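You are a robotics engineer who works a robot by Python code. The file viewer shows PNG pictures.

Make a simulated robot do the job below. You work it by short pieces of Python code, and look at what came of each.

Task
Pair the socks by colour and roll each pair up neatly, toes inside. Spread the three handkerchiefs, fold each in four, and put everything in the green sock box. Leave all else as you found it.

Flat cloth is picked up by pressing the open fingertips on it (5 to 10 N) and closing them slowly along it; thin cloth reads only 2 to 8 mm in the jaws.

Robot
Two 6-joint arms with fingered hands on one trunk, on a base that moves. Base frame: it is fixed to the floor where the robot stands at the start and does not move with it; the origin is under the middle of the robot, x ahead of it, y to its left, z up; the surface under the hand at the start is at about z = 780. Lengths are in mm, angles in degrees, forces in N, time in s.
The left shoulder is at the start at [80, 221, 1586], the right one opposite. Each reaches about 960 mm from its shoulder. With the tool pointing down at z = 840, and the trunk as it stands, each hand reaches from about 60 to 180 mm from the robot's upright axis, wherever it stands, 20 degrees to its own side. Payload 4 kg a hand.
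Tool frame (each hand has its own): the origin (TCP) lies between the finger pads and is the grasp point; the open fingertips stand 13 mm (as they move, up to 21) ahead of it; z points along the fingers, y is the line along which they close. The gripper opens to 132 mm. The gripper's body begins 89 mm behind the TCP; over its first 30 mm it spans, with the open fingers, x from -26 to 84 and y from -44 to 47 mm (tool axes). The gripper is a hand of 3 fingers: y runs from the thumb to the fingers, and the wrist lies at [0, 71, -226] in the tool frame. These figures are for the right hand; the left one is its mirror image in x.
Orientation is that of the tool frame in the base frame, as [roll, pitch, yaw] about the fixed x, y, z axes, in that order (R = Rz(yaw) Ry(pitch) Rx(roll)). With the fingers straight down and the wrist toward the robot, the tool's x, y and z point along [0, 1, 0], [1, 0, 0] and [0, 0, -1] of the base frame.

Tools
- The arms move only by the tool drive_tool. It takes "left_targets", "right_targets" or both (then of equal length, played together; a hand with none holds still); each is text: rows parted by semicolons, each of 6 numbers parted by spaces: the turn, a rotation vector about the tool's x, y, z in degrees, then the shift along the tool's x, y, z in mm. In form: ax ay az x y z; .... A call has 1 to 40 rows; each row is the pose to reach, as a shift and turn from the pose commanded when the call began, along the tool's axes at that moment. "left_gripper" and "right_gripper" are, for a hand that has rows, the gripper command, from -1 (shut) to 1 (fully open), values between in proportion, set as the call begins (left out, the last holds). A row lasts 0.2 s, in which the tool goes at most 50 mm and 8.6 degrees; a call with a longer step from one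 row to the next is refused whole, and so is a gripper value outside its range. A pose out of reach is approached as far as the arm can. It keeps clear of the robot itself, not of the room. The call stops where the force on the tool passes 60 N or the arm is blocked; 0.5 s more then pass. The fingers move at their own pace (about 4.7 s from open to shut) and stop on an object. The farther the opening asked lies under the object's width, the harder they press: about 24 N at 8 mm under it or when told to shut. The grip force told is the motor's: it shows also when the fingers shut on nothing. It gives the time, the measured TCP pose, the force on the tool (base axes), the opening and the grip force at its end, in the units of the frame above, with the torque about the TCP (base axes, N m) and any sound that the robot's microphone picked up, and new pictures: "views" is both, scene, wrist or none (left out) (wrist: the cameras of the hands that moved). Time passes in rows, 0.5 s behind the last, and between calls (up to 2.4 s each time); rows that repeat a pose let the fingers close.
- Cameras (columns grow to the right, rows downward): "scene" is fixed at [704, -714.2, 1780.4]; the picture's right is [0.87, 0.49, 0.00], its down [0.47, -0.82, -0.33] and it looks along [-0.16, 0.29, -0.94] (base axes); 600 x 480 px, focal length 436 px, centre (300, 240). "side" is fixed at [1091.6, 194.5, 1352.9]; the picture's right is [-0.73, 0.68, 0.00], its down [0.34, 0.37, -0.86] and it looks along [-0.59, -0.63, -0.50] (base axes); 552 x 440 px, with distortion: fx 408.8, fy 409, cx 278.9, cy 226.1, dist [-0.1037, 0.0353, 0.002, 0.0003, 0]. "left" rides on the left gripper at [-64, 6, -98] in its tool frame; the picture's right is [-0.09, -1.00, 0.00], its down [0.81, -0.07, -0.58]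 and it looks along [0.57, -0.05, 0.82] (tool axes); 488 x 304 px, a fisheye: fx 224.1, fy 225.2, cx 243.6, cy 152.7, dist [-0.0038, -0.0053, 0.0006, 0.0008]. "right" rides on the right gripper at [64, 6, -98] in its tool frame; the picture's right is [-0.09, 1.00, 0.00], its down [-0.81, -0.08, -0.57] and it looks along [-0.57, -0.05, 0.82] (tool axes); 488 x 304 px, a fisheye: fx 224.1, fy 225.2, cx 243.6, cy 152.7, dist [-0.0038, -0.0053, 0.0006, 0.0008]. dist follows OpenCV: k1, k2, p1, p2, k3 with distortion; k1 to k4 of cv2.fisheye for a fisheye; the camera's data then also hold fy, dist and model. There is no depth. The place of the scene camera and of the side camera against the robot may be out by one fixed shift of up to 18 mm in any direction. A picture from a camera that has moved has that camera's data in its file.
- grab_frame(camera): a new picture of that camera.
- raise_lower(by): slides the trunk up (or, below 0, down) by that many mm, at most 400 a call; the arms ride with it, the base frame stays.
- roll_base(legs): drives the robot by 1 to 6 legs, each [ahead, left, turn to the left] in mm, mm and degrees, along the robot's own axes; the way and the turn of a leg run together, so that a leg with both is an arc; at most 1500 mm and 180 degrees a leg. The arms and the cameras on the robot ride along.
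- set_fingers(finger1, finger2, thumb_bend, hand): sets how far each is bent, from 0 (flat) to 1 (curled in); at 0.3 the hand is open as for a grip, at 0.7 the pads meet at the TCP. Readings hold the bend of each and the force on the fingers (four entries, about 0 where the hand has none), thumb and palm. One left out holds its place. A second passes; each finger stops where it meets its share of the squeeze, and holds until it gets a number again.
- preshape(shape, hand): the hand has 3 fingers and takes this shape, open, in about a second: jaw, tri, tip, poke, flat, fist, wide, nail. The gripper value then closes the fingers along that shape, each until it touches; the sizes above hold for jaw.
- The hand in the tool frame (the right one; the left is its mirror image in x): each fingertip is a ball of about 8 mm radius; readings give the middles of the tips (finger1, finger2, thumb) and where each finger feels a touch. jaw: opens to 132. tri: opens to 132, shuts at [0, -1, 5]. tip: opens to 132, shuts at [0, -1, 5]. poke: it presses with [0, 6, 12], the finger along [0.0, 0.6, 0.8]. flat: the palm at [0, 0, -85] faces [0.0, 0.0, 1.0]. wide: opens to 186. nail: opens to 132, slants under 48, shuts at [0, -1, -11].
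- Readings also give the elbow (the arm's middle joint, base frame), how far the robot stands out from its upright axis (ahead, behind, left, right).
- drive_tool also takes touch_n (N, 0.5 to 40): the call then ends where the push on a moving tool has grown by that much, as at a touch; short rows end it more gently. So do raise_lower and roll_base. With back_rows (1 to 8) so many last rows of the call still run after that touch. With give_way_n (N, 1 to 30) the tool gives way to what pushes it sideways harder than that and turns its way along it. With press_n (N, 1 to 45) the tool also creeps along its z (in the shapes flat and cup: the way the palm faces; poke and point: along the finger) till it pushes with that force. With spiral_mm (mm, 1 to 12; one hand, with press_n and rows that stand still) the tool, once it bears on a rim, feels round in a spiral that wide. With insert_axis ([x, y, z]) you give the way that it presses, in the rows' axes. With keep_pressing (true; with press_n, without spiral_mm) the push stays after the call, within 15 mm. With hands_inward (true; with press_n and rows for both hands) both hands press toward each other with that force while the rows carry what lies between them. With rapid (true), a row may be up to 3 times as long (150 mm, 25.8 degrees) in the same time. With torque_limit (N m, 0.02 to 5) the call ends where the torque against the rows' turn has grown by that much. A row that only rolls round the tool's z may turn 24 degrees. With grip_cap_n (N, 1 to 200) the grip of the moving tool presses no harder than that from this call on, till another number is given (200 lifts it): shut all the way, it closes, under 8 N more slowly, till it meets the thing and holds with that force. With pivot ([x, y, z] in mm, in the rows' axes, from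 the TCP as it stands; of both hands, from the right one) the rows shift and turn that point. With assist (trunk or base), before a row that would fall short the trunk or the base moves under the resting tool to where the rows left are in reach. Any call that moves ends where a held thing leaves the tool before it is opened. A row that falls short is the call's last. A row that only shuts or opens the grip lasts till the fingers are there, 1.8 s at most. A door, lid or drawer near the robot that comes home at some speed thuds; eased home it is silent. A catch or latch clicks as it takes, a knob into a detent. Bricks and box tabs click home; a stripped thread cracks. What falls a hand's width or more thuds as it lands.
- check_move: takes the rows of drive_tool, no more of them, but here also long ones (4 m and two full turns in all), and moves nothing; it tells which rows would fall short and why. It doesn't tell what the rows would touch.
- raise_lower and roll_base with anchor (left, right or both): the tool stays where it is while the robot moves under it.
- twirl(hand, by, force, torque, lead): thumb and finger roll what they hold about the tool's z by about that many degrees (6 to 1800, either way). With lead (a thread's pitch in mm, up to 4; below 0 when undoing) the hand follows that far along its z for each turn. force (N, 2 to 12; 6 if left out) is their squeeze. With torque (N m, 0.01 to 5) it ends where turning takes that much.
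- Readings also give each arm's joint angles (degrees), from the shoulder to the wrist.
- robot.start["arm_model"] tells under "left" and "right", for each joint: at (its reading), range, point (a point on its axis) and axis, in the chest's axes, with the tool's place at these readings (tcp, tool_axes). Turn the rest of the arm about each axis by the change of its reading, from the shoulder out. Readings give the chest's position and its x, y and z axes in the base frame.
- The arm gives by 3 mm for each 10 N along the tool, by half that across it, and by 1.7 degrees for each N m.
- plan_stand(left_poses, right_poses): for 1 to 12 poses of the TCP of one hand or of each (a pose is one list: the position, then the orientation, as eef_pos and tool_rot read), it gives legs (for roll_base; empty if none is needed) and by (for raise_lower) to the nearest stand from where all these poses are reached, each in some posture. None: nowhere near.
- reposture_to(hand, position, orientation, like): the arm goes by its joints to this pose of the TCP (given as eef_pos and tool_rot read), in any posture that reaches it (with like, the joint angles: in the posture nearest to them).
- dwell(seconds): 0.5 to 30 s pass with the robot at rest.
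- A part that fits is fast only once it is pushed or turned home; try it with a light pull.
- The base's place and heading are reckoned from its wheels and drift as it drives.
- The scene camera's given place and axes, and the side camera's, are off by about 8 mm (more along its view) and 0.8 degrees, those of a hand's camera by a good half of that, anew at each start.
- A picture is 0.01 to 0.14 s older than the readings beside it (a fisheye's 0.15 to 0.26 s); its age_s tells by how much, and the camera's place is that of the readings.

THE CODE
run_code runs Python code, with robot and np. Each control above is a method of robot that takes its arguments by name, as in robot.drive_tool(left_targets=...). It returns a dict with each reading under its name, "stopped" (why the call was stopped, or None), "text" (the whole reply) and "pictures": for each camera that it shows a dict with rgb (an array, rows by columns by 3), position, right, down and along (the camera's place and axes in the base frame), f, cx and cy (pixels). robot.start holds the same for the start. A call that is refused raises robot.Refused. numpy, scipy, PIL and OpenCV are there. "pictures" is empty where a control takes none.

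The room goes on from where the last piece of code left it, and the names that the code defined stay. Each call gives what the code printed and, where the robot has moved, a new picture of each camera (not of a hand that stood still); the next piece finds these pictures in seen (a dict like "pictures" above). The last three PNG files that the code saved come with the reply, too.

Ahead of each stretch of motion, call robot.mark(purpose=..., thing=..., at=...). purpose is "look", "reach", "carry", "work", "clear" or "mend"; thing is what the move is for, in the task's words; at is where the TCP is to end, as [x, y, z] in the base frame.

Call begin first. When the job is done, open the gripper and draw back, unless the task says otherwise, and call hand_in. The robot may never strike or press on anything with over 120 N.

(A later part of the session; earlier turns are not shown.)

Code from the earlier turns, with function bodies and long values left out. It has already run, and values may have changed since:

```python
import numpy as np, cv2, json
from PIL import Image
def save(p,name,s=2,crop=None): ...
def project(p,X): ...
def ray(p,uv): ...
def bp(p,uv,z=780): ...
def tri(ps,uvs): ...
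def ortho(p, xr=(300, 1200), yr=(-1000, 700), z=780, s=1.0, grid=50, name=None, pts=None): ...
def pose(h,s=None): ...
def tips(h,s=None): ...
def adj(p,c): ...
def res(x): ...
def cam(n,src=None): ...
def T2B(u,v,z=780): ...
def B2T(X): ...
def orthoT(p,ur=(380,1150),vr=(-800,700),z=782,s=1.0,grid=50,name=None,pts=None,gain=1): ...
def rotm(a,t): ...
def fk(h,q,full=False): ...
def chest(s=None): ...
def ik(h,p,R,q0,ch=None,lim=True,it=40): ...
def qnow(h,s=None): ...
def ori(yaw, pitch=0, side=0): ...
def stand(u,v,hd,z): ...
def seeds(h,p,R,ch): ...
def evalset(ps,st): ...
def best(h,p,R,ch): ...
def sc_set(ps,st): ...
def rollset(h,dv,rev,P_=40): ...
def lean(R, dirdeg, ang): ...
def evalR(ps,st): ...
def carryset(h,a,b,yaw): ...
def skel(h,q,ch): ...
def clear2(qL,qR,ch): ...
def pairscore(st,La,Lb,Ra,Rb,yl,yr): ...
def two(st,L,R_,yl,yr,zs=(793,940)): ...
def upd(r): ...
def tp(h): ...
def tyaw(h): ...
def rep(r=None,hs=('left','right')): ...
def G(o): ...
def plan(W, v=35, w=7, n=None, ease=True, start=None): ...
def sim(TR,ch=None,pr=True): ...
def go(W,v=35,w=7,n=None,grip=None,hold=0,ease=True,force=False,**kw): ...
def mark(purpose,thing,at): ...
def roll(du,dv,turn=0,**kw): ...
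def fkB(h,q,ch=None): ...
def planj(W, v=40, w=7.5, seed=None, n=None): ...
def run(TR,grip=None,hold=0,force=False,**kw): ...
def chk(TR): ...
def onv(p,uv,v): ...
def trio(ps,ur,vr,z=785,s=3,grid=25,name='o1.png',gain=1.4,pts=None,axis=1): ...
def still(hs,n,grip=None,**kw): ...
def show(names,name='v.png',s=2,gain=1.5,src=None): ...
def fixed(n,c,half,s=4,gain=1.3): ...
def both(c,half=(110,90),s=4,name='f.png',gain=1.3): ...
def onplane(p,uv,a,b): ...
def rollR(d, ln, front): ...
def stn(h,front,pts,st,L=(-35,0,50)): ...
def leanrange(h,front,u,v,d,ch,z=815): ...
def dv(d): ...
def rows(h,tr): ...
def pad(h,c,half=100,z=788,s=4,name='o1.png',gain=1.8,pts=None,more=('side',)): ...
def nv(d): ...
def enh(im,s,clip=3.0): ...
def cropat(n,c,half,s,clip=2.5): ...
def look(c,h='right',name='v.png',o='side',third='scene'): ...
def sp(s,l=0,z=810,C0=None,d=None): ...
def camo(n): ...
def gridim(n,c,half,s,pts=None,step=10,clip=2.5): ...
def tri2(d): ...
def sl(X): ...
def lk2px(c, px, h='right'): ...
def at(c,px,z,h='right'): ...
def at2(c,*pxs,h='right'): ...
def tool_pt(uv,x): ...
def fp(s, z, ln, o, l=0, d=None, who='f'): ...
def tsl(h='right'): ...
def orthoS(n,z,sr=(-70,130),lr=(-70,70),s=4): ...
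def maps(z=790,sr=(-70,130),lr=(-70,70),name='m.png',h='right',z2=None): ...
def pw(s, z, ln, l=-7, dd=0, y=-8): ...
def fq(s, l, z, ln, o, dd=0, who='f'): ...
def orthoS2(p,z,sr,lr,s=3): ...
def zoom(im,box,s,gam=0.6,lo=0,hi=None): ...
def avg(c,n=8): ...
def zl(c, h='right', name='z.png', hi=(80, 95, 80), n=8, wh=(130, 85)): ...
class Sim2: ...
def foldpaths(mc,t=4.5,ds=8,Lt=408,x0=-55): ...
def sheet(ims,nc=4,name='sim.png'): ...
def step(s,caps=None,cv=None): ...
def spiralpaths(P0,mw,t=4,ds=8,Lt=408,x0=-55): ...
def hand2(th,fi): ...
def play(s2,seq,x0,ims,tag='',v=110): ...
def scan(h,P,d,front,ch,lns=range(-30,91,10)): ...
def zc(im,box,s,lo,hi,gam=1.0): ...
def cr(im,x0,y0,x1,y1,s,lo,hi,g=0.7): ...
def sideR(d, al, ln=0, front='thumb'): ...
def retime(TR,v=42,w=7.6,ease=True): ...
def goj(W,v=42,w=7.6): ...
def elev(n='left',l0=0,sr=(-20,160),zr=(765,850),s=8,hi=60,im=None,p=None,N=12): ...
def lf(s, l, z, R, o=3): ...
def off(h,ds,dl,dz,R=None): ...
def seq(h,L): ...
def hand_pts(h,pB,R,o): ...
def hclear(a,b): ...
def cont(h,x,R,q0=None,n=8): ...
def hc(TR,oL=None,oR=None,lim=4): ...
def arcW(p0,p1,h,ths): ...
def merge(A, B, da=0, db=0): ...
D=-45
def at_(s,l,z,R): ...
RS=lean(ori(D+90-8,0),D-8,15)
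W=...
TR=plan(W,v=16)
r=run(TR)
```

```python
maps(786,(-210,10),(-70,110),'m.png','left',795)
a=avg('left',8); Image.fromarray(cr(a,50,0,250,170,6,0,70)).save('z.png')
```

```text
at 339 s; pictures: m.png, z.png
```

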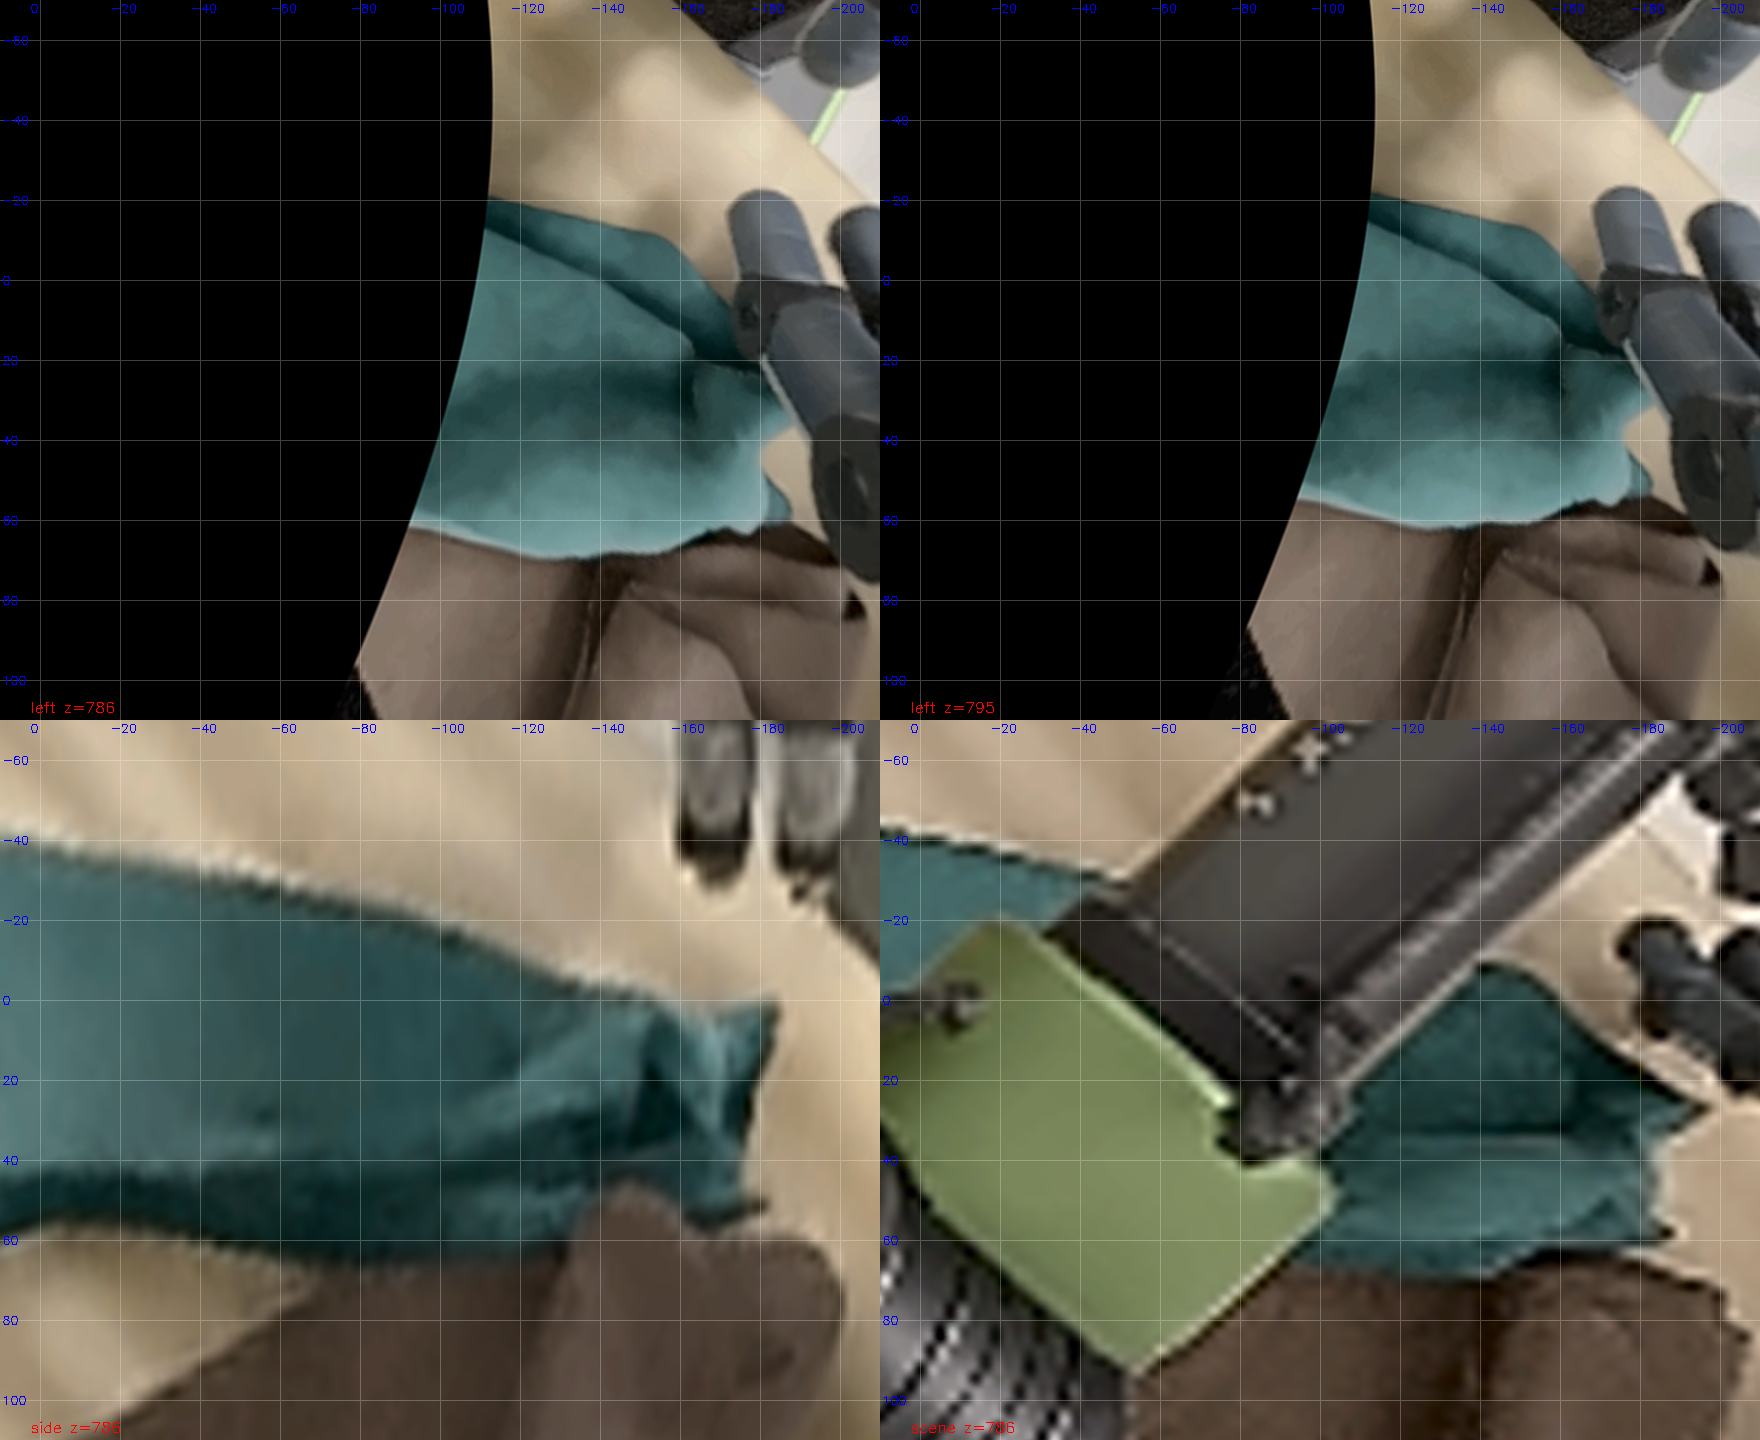

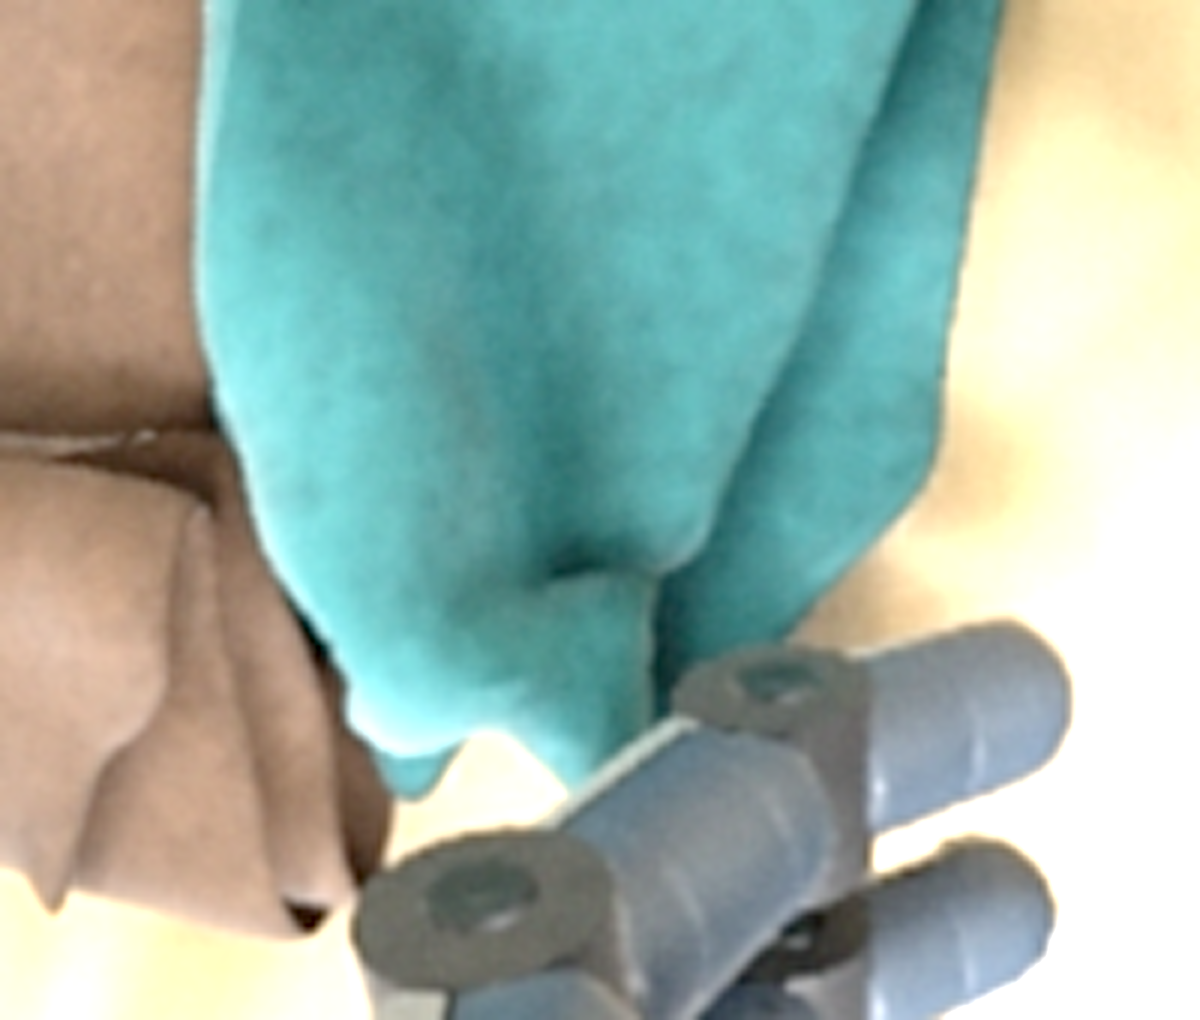

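```python
C=np.array(sp(-181,42)[:2]); D=-55; print(C)
ch=chest()
for s,l,z,ln,dd in((8,0,798,-4,0),(40,-20,860,15,4),(100,-28,850,30,6),(138,-22,815,40,6)):
    x,R=pw(s,z,ln,l=l,dd=dd,y=0); print(s,np.round(x),best('left',T2B(*x),R,ch))
g=fq(-20,0,792,-5,34)
W={'left':[(sp(-12,-25,835),ori(70,0)),fq(-20,-2,822,-5,34,dd=-4),fq(-20,0,803,-5,34)]}
TR=plan(W,v=25,w=7.5); sim(TR); hc(TR,oL=34)
```

```text
[491.71215742  37.6848122 ]
8 [496.  31. 802.] (np.float64(21.542267403901747), array([-56.4864977 , -24.09174484,  95.3445745 ,  21.22319508,
       -30.06106812, 150.4577326 ]))
40 [499.  -7. 864.] (np.float64(-6.047284315148886), array([-65.8479597 , -12.21105474,  99.96341866,   0.86717411,
       -62.85285436, 178.04728432]))
100 [528. -62. 854.] (np.float64(-5.746928506625181), array([ -67.76002862,    7.05019047,   76.78707523,   -0.35158986,
        -73.92903137, -177.74692851]))
138 [555. -90. 818.] (np.float64(-6.409864549160375), array([-6.71948072e+01,  2.59140854e+01,  4.09777155e+01,  4.42918168e-02,
       -6.69737685e+01, -1.78409865e+02]))
sim left 15 rows, err 0.1 margins [ 47.  40.  45. 123.  31.  23.] end [-56. -25.  97.  23. -30. 149.]
arm clearance 236
hand gap [214, 216, 215, 215, 217, 219, 222, 226, 230, 235, 232, 230, 229, 229, 232] lowest 783
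at 339 s; pictures: none, as the robot has not moved
```

```python
for s,l,z in((40,-20,860),(100,-28,850),(138,-22,815)):
    print(s,['%d/%d/%d:%.0f'%(dd,al,ln,best('left',T2B(*sp(s,l,z)),sideR(D+dd,al,ln),ch)[0]) for dd in(0,6) for al in(8,16,24) for ln in(10,30)])
mark('reach','teal socks: toes',W['left'][-1][0])
r=run(TR,grip={'left':34}); rep(r,['left']); print(tsl('left'))
maps(786,(-50,130),(-70,70),'m.png','left',795)
```

```text
40 ['0/8/10:8', '0/8/30:3', '0/16/10:14', '0/16/30:8', '0/24/10:19', '0/24/30:13', '6/8/10:0', '6/8/30:-3', '6/16/10:8', '6/16/30:3', '6/24/10:14', '6/24/30:8']
100 ['0/8/10:4', '0/8/30:1', '0/16/10:10', '0/16/30:6', '0/24/10:16', '0/24/30:11', '6/8/10:-4', '6/8/30:-5', '6/16/10:3', '6/16/30:1', '6/24/10:10', '6/24/30:6']
138 ['0/8/10:6', '0/8/30:2', '0/16/10:13', '0/16/30:9', '0/24/10:20', '0/24/30:16', '6/8/10:-2', '6/8/30:-3', '6/16/10:6', '6/16/30:4', '6/24/10:14', '6/24/30:11']
sim left 15 rows, err 0.1 margins [ 47.  40.  45. 123.  31.  23.] end [-56. -25.  97.  23. -30. 149.]
arm clearance 236
  > left joints allow a turn about the tool's z of: [340.0, 0.0]
left T [494.7  34.4 810.7] yaw 125 z [ 0.05 -0.07 -1.  ] F [0.2 0.6 0. ] open 33.3 grip 0.0 tips [[-11.8, 24.4, 5.1], [11.9, 25.2, 5.6], [-0.3, -25.9, 3.8]] ff [0.0, 0.1, 0.1, 0.0, 0.0, 0.0] q [-56. -26.  98.  22. -30. 150.]
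t 342.7 chest [ 287.   -9. 1526.] [273.5, -92.2, 0.3]
[array([-19.5,  12.4, 803.6]), array([-20.3, -11.3, 803. ]), array([3.05e+01, 8.00e-01, 8.09e+02])]
at 343 s; pictures: scene, left, side, m.png
```

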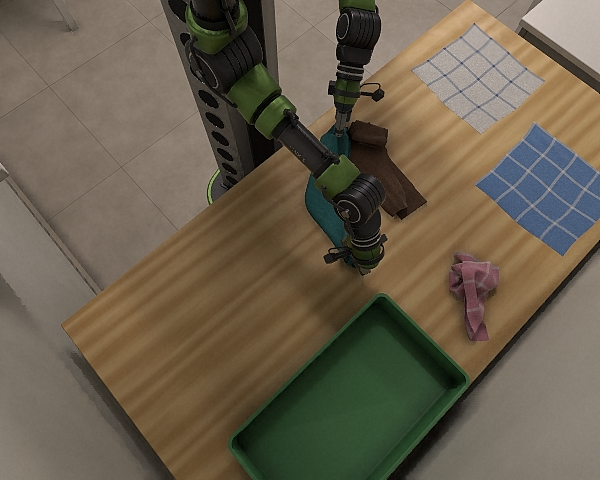

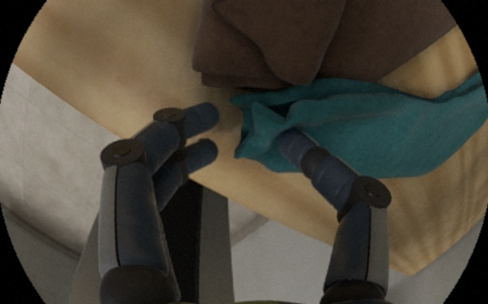

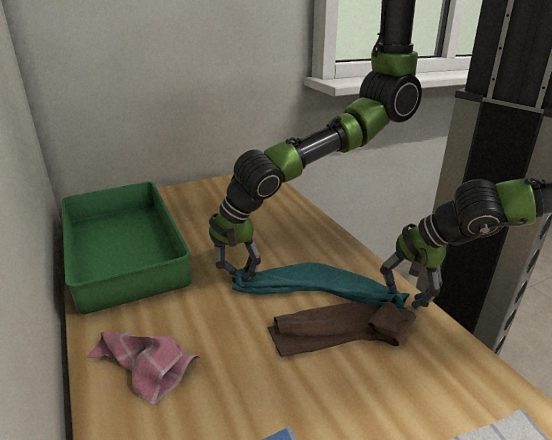

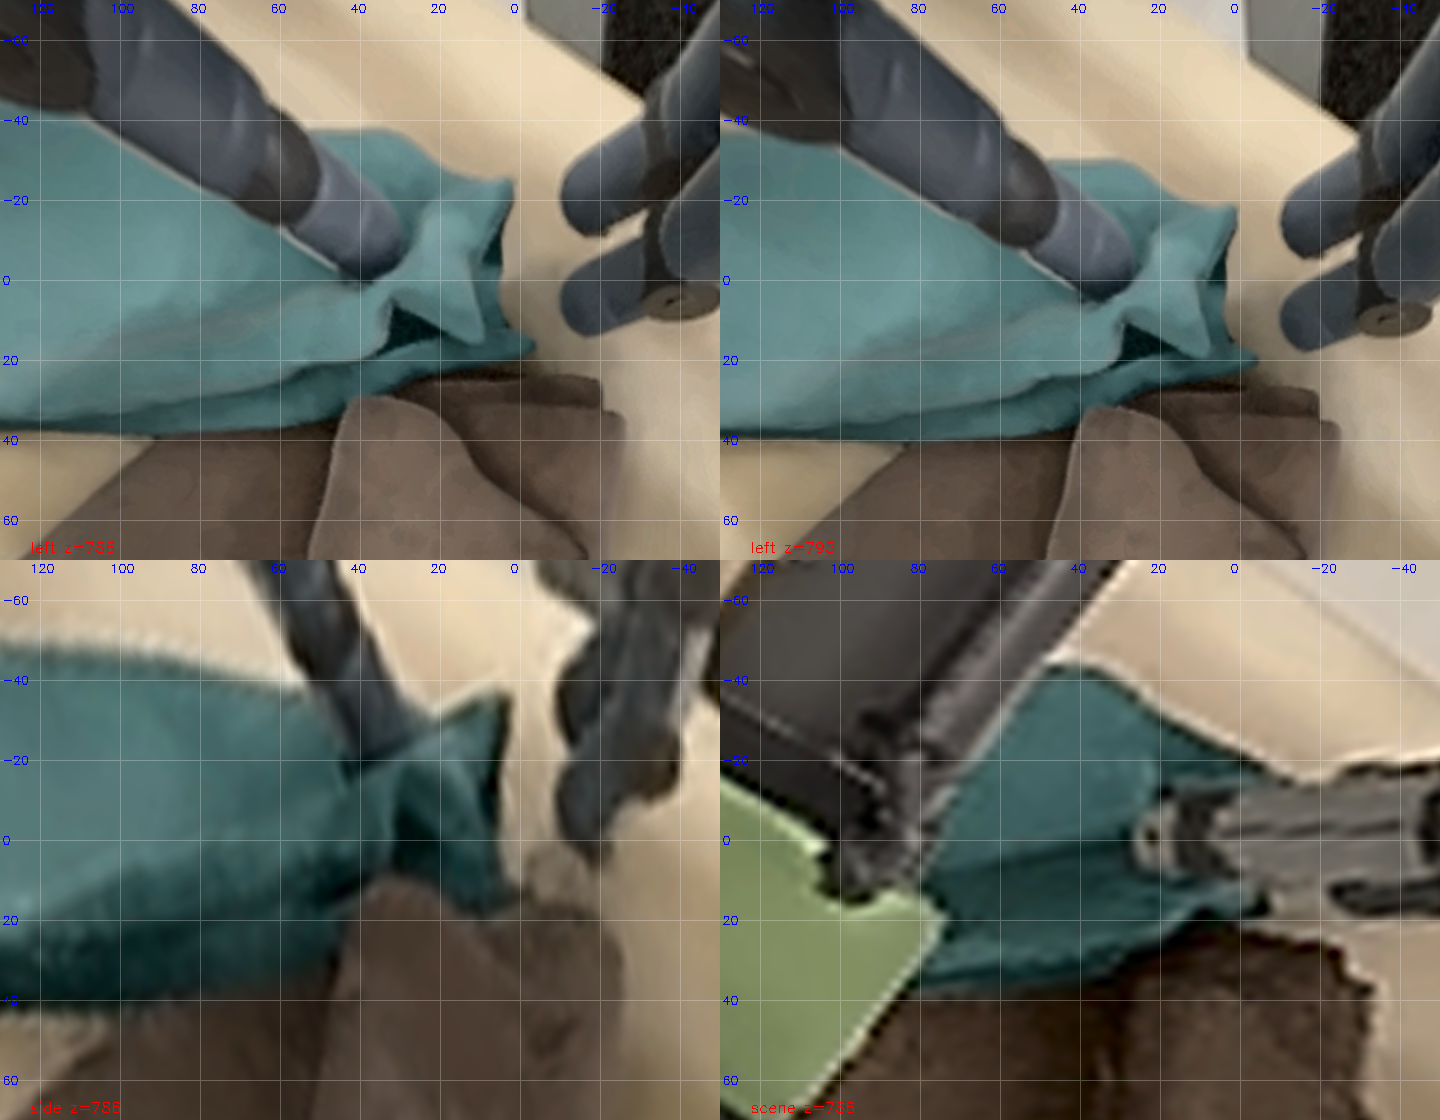

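```python
W={'left':[fq(-11,-4,791,-4,34)]}
TR=plan(W,v=7)
mark('work','teal socks: pinch the toes',W['left'][-1][0])
r=run(TR); r=still(['left'],2,press_n=7); rep(r,['left']); print(tsl('left'))
r=still(['left'],7,grip={'left':0},press_n=7); rep(r,['left']); print(tsl('left'))
W={'left':[pw(22,826,3,l=-10,dd=0,y=0)]}
r=run(plan(W,v=10)); rep(r,['left'])
zl(sp(20,-5,810),'left','z.png',wh=(100,65),n=6)
```

```text
sim left 5 rows, err 0.0 margins [ 49.  41.  50. 142.  85.  19.] end [-58. -23.  94.  20. -29. 153.]
arm clearance 281
  > left joints allow a turn about the tool's z of: [340.0, 0.0]
left T [497.   23.3 795.8] yaw 125 z [ 0.04 -0.06 -1.  ] F [-0.7  2.2  7.3] open 34.3 grip 0.1 tips [[-11.8, 24.4, 5.1], [11.9, 25.2, 5.6], [-0.3, -25.9, 3.8]] ff [4.7, 1.2, 0.1, 0.0, 0.1, 0.1] q [-58. -23.  94.  20. -28. 153.]
t 345.0 chest [ 287.   -9. 1526.] [273.5, -92.2, 0.3]
[array([ -9.1,   7.9, 788.9]), array([ -9.9, -15.8, 788.3]), array([ 40.9,  -3.7, 794. ])]
  > left joints allow a turn about the tool's z of: [340.0, 0.0]
left T [498.5  21.8 794.5] yaw 125 z [ 0.05 -0.07 -1.  ] F [ 0.4 -0.3  6.5] open 2.0 grip 24.0 tips [[-12.0, 1.8, 4.0], [11.9, 1.9, 4.0], [-0.1, -10.5, 3.0]] ff [0.0, 0.1, 0.0, 0.1, 0.1, 0.0] q [-58. -23.  93.  20. -28. 152.]
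t 348.1 chest [ 287.   -9. 1526.] [273.5, -92.2, 0.3]
[array([ 15.5,   8.4, 790.4]), array([ 15.3, -15.5, 790.3]), array([ 27.6,  -3.5, 792.4])]
sim left 6 rows, err 0.2 margins [ 45.  43.  47. 145.  72.   7.] end [-62. -21. 100.   9. -43. 165.]
arm clearance 242
  > left joints allow a turn about the tool's z of: [130.0, 0.0]
left T [495.1  14.6 826.6] yaw 125 z [-0.04  0.05 -1.  ] F [ 0.2 -0.  -0.2] open 1.7 grip 23.9 tips [[-12.0, 1.8, 4.0], [12.2, 3.0, 4.4], [0.2, -10.9, 1.9]] ff [0.0, 0.0, 0.0, 0.0, 0.0, 0.0] q [-62. -21.  99.   8. -43. 166.]
t 349.8 chest [ 287.   -9. 1526.] [273.5, -92.2, 0.3]
at 350 s; pictures: scene, left, side, z.png
```

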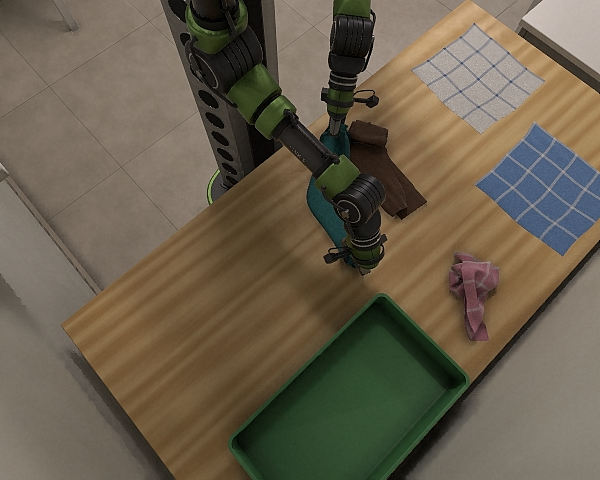

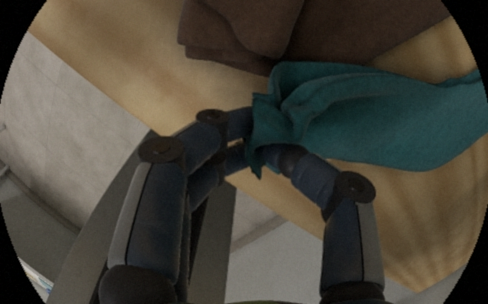

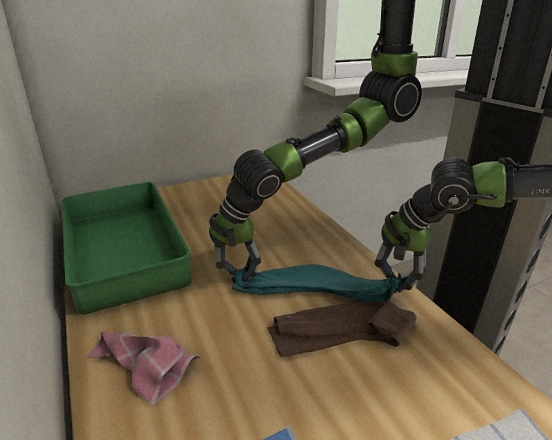

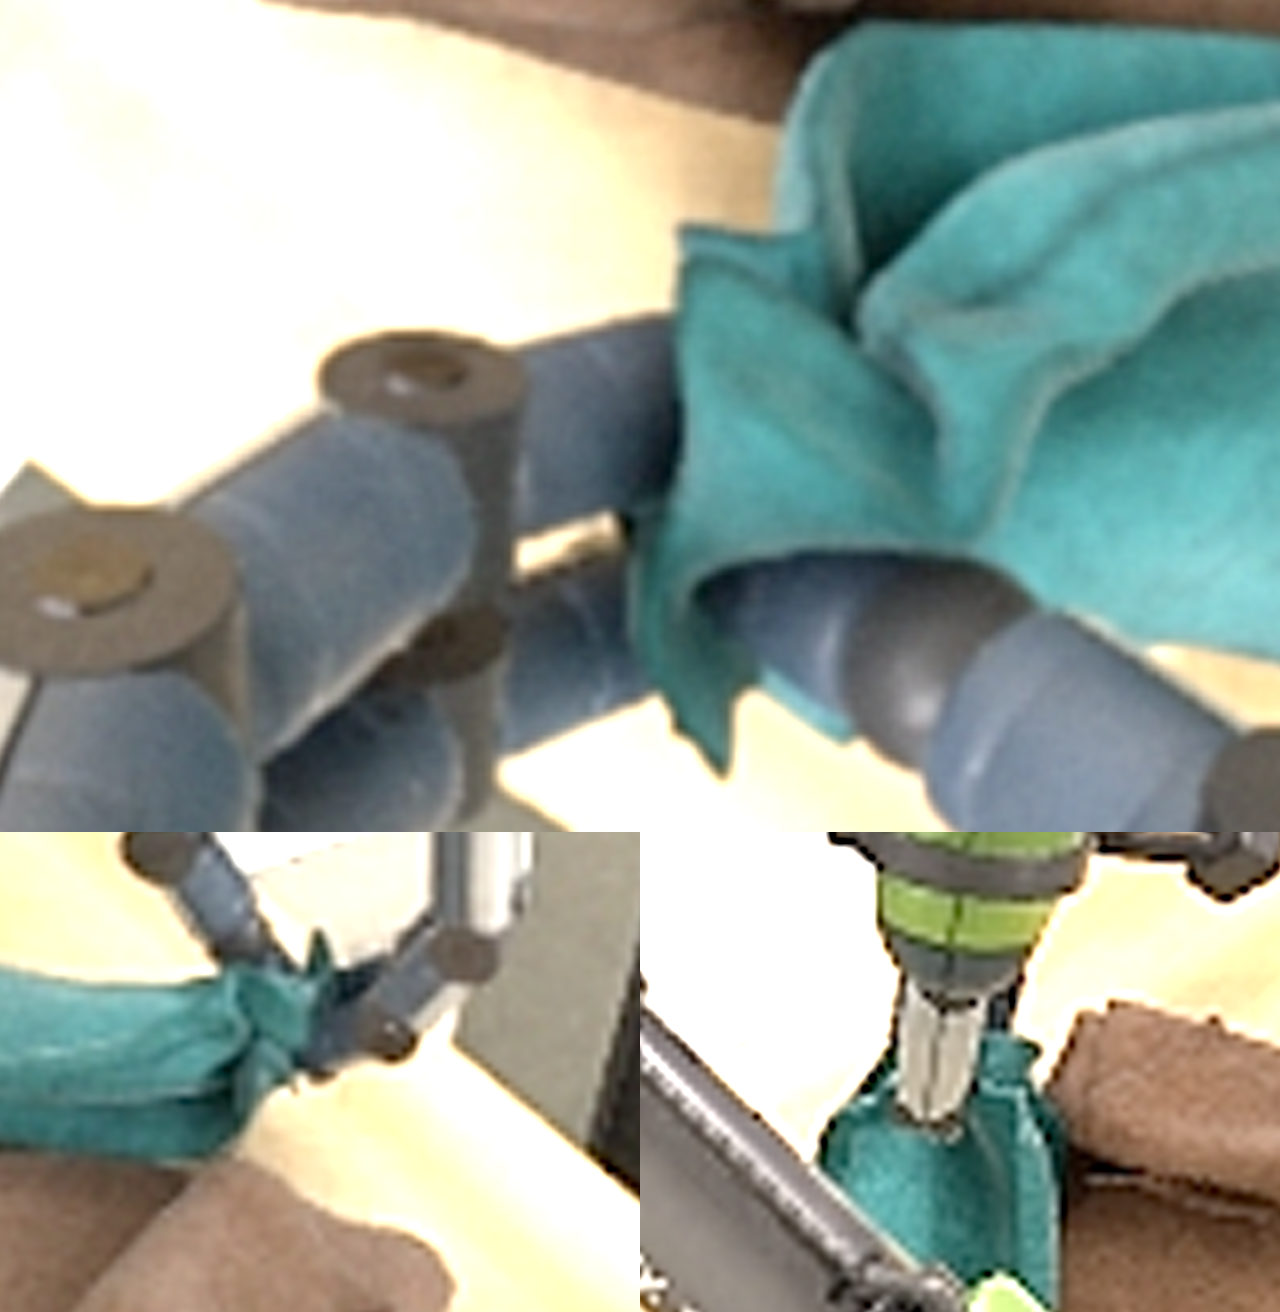

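```python
def pl(s,l,z,dd=0,al=0,ln=0,y=-4):
    R=sideR(D+dd,al,ln); P=T2B(*sp(s,l,z))-R@np.array([0,y,4.5]); return (B2T(P),R)
W={'left':[pl(18,-28,822,2,6,-2),pl(17,-44,820,5,10,-4)]}
TR=plan(W,v=12); hc(TR)
mark('work','teal socks: draw the foot straight',W['left'][-1][0])
r=run(TR); rep(r,['left'])
maps(786,(0,250),(-100,70),'m.png','left',795)
```

```text
hand gap [200, 210, 218, 223, 225] lowest 783
sim left 5 rows, err 0.3 margins [ 46.  41.  47. 142.  73.   7.] end [-60. -25.  99.  22. -32. 164.]
arm clearance 247
  > left joints allow a turn about the tool's z of: [150.0, 0.0]
left T [463.3   2.7 823.7] yaw 131 z [-0.09 -0.17 -0.98] F [ 1.1  0.3 -1. ] open 1.7 grip 24.0 tips [[-12.0, 1.8, 4.0], [12.2, 3.0, 4.4], [0.2, -10.9, 1.9]] ff [0.0, 0.1, 0.1, 0.0, 0.0, 0.0] q [-60. -26. 100.  22. -32. 164.]
t 351.5 chest [ 287.   -9. 1526.] [273.5, -92.2, 0.3]
at 352 s; pictures: scene, left, side, m.png
```

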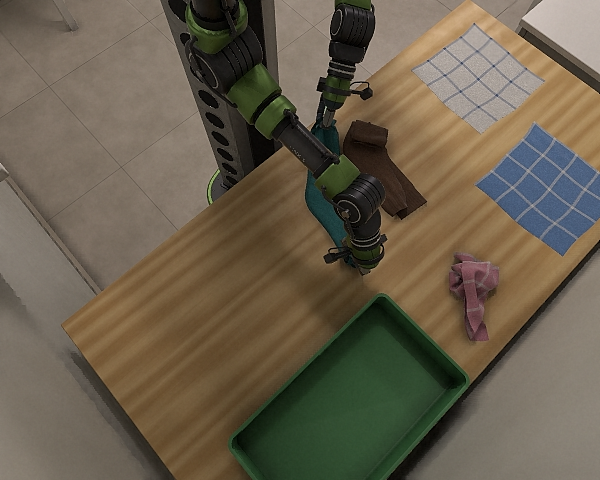

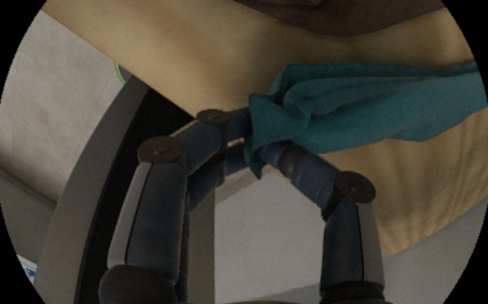

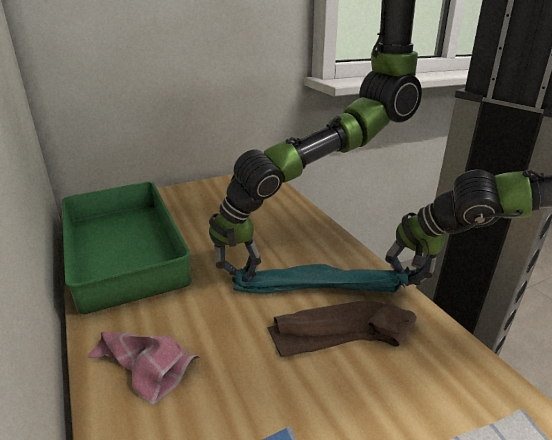

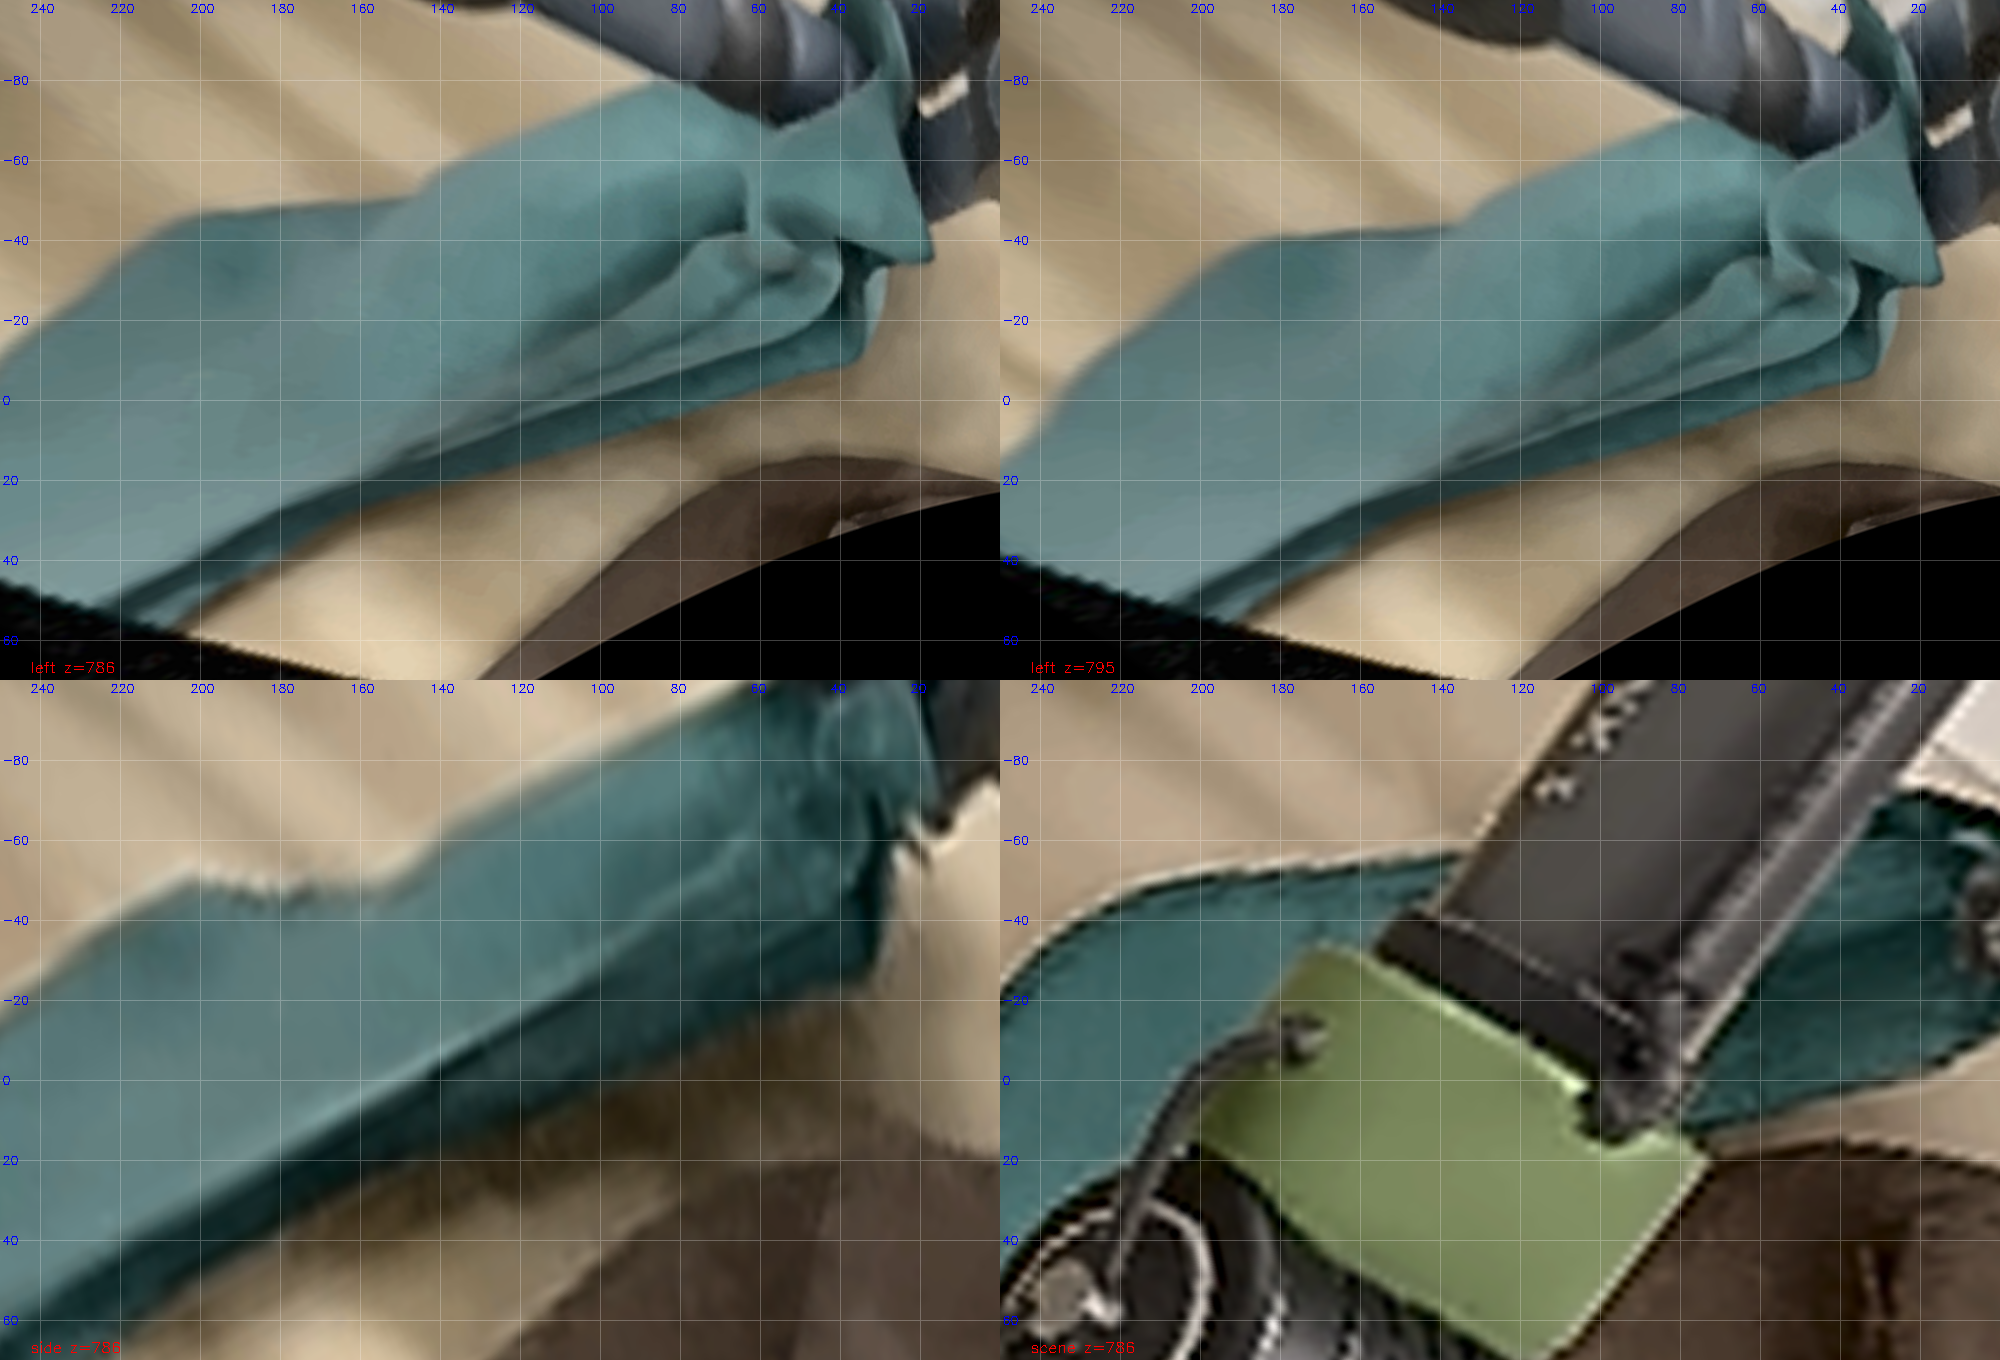

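```python
C=np.array(sp(-4,-47)[:2]); D=-43; print(C,tsl('left'),tsl())
W={'left':[pl(34,1,838,-7,14,-2),pl(62,1,852,-7,20,5),pl(98,1,850,-6,24,14),pl(122,1,834,-6,24,22),pl(130,1,818,-6,24,26)]}
TR=plan(W,v=14); sim(TR); hc(TR)
```

```text
[450.91770559  14.00332787] [array([ 16.6,  11.4, 817.5]), array([ 12.5, -12.2, 821.3]), array([ 27.6,  -1.6, 822.7])] [array([365. ,  51.4, 793. ]), array([352.2,  71.1, 794.8]), array([367.9,  65.7, 795. ])]
sim left 13 rows, err 0.3 margins [ 48.  41.  46. 133.  47.   9.] end [-54.  12.  62.  28. -67. 162.]
arm clearance 140
hand gap [221, 210, 196, 178, 160, 142, 124, 106, 85, 64, 48, 38, 35] lowest 783
at 352 s; pictures: none, as the robot has not moved
```

```python
mark('work','teal socks: fold the toes over',W['left'][-1][0])
r=run(TR); rep(r,['left']); print(tsl('left'))
zl(sp(120,0,800),'left','z.png',wh=(120,78),n=6)
maps(786,(40,250),(-80,80),'m.png','left',805)
```

```text
sim left 13 rows, err 0.3 margins [ 48.  41.  46. 133.  47.   9.] end [-54.  12.  62.  28. -67. 162.]
arm clearance 140
  > left joints allow a turn about the tool's z of: [70.0, 0.0]
left T [548.2 -71.5 823.6] yaw 120 z [-0.57  0.09 -0.82] F [-0.2  0.4  0.5] open 1.3 grip 24.1 tips [[-12.0, 1.8, 4.0], [11.9, 3.0, 5.0], [-0.4, -10.0, 2.3]] ff [0.0, 0.1, 0.0, 0.0, 0.0, 0.0] q [-54.  11.  63.  28. -67. 162.]
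t 354.8 chest [ 288.  -10. 1526.] [273.5, -92.2, 0.3]
[array([127.1,  13.9, 816.1]), array([123.3,  -7.8, 825.6]), array([1.371e+02, 7.000e-01, 8.175e+02])]
at 355 s; pictures: scene, left, side, z.png, m.png
```

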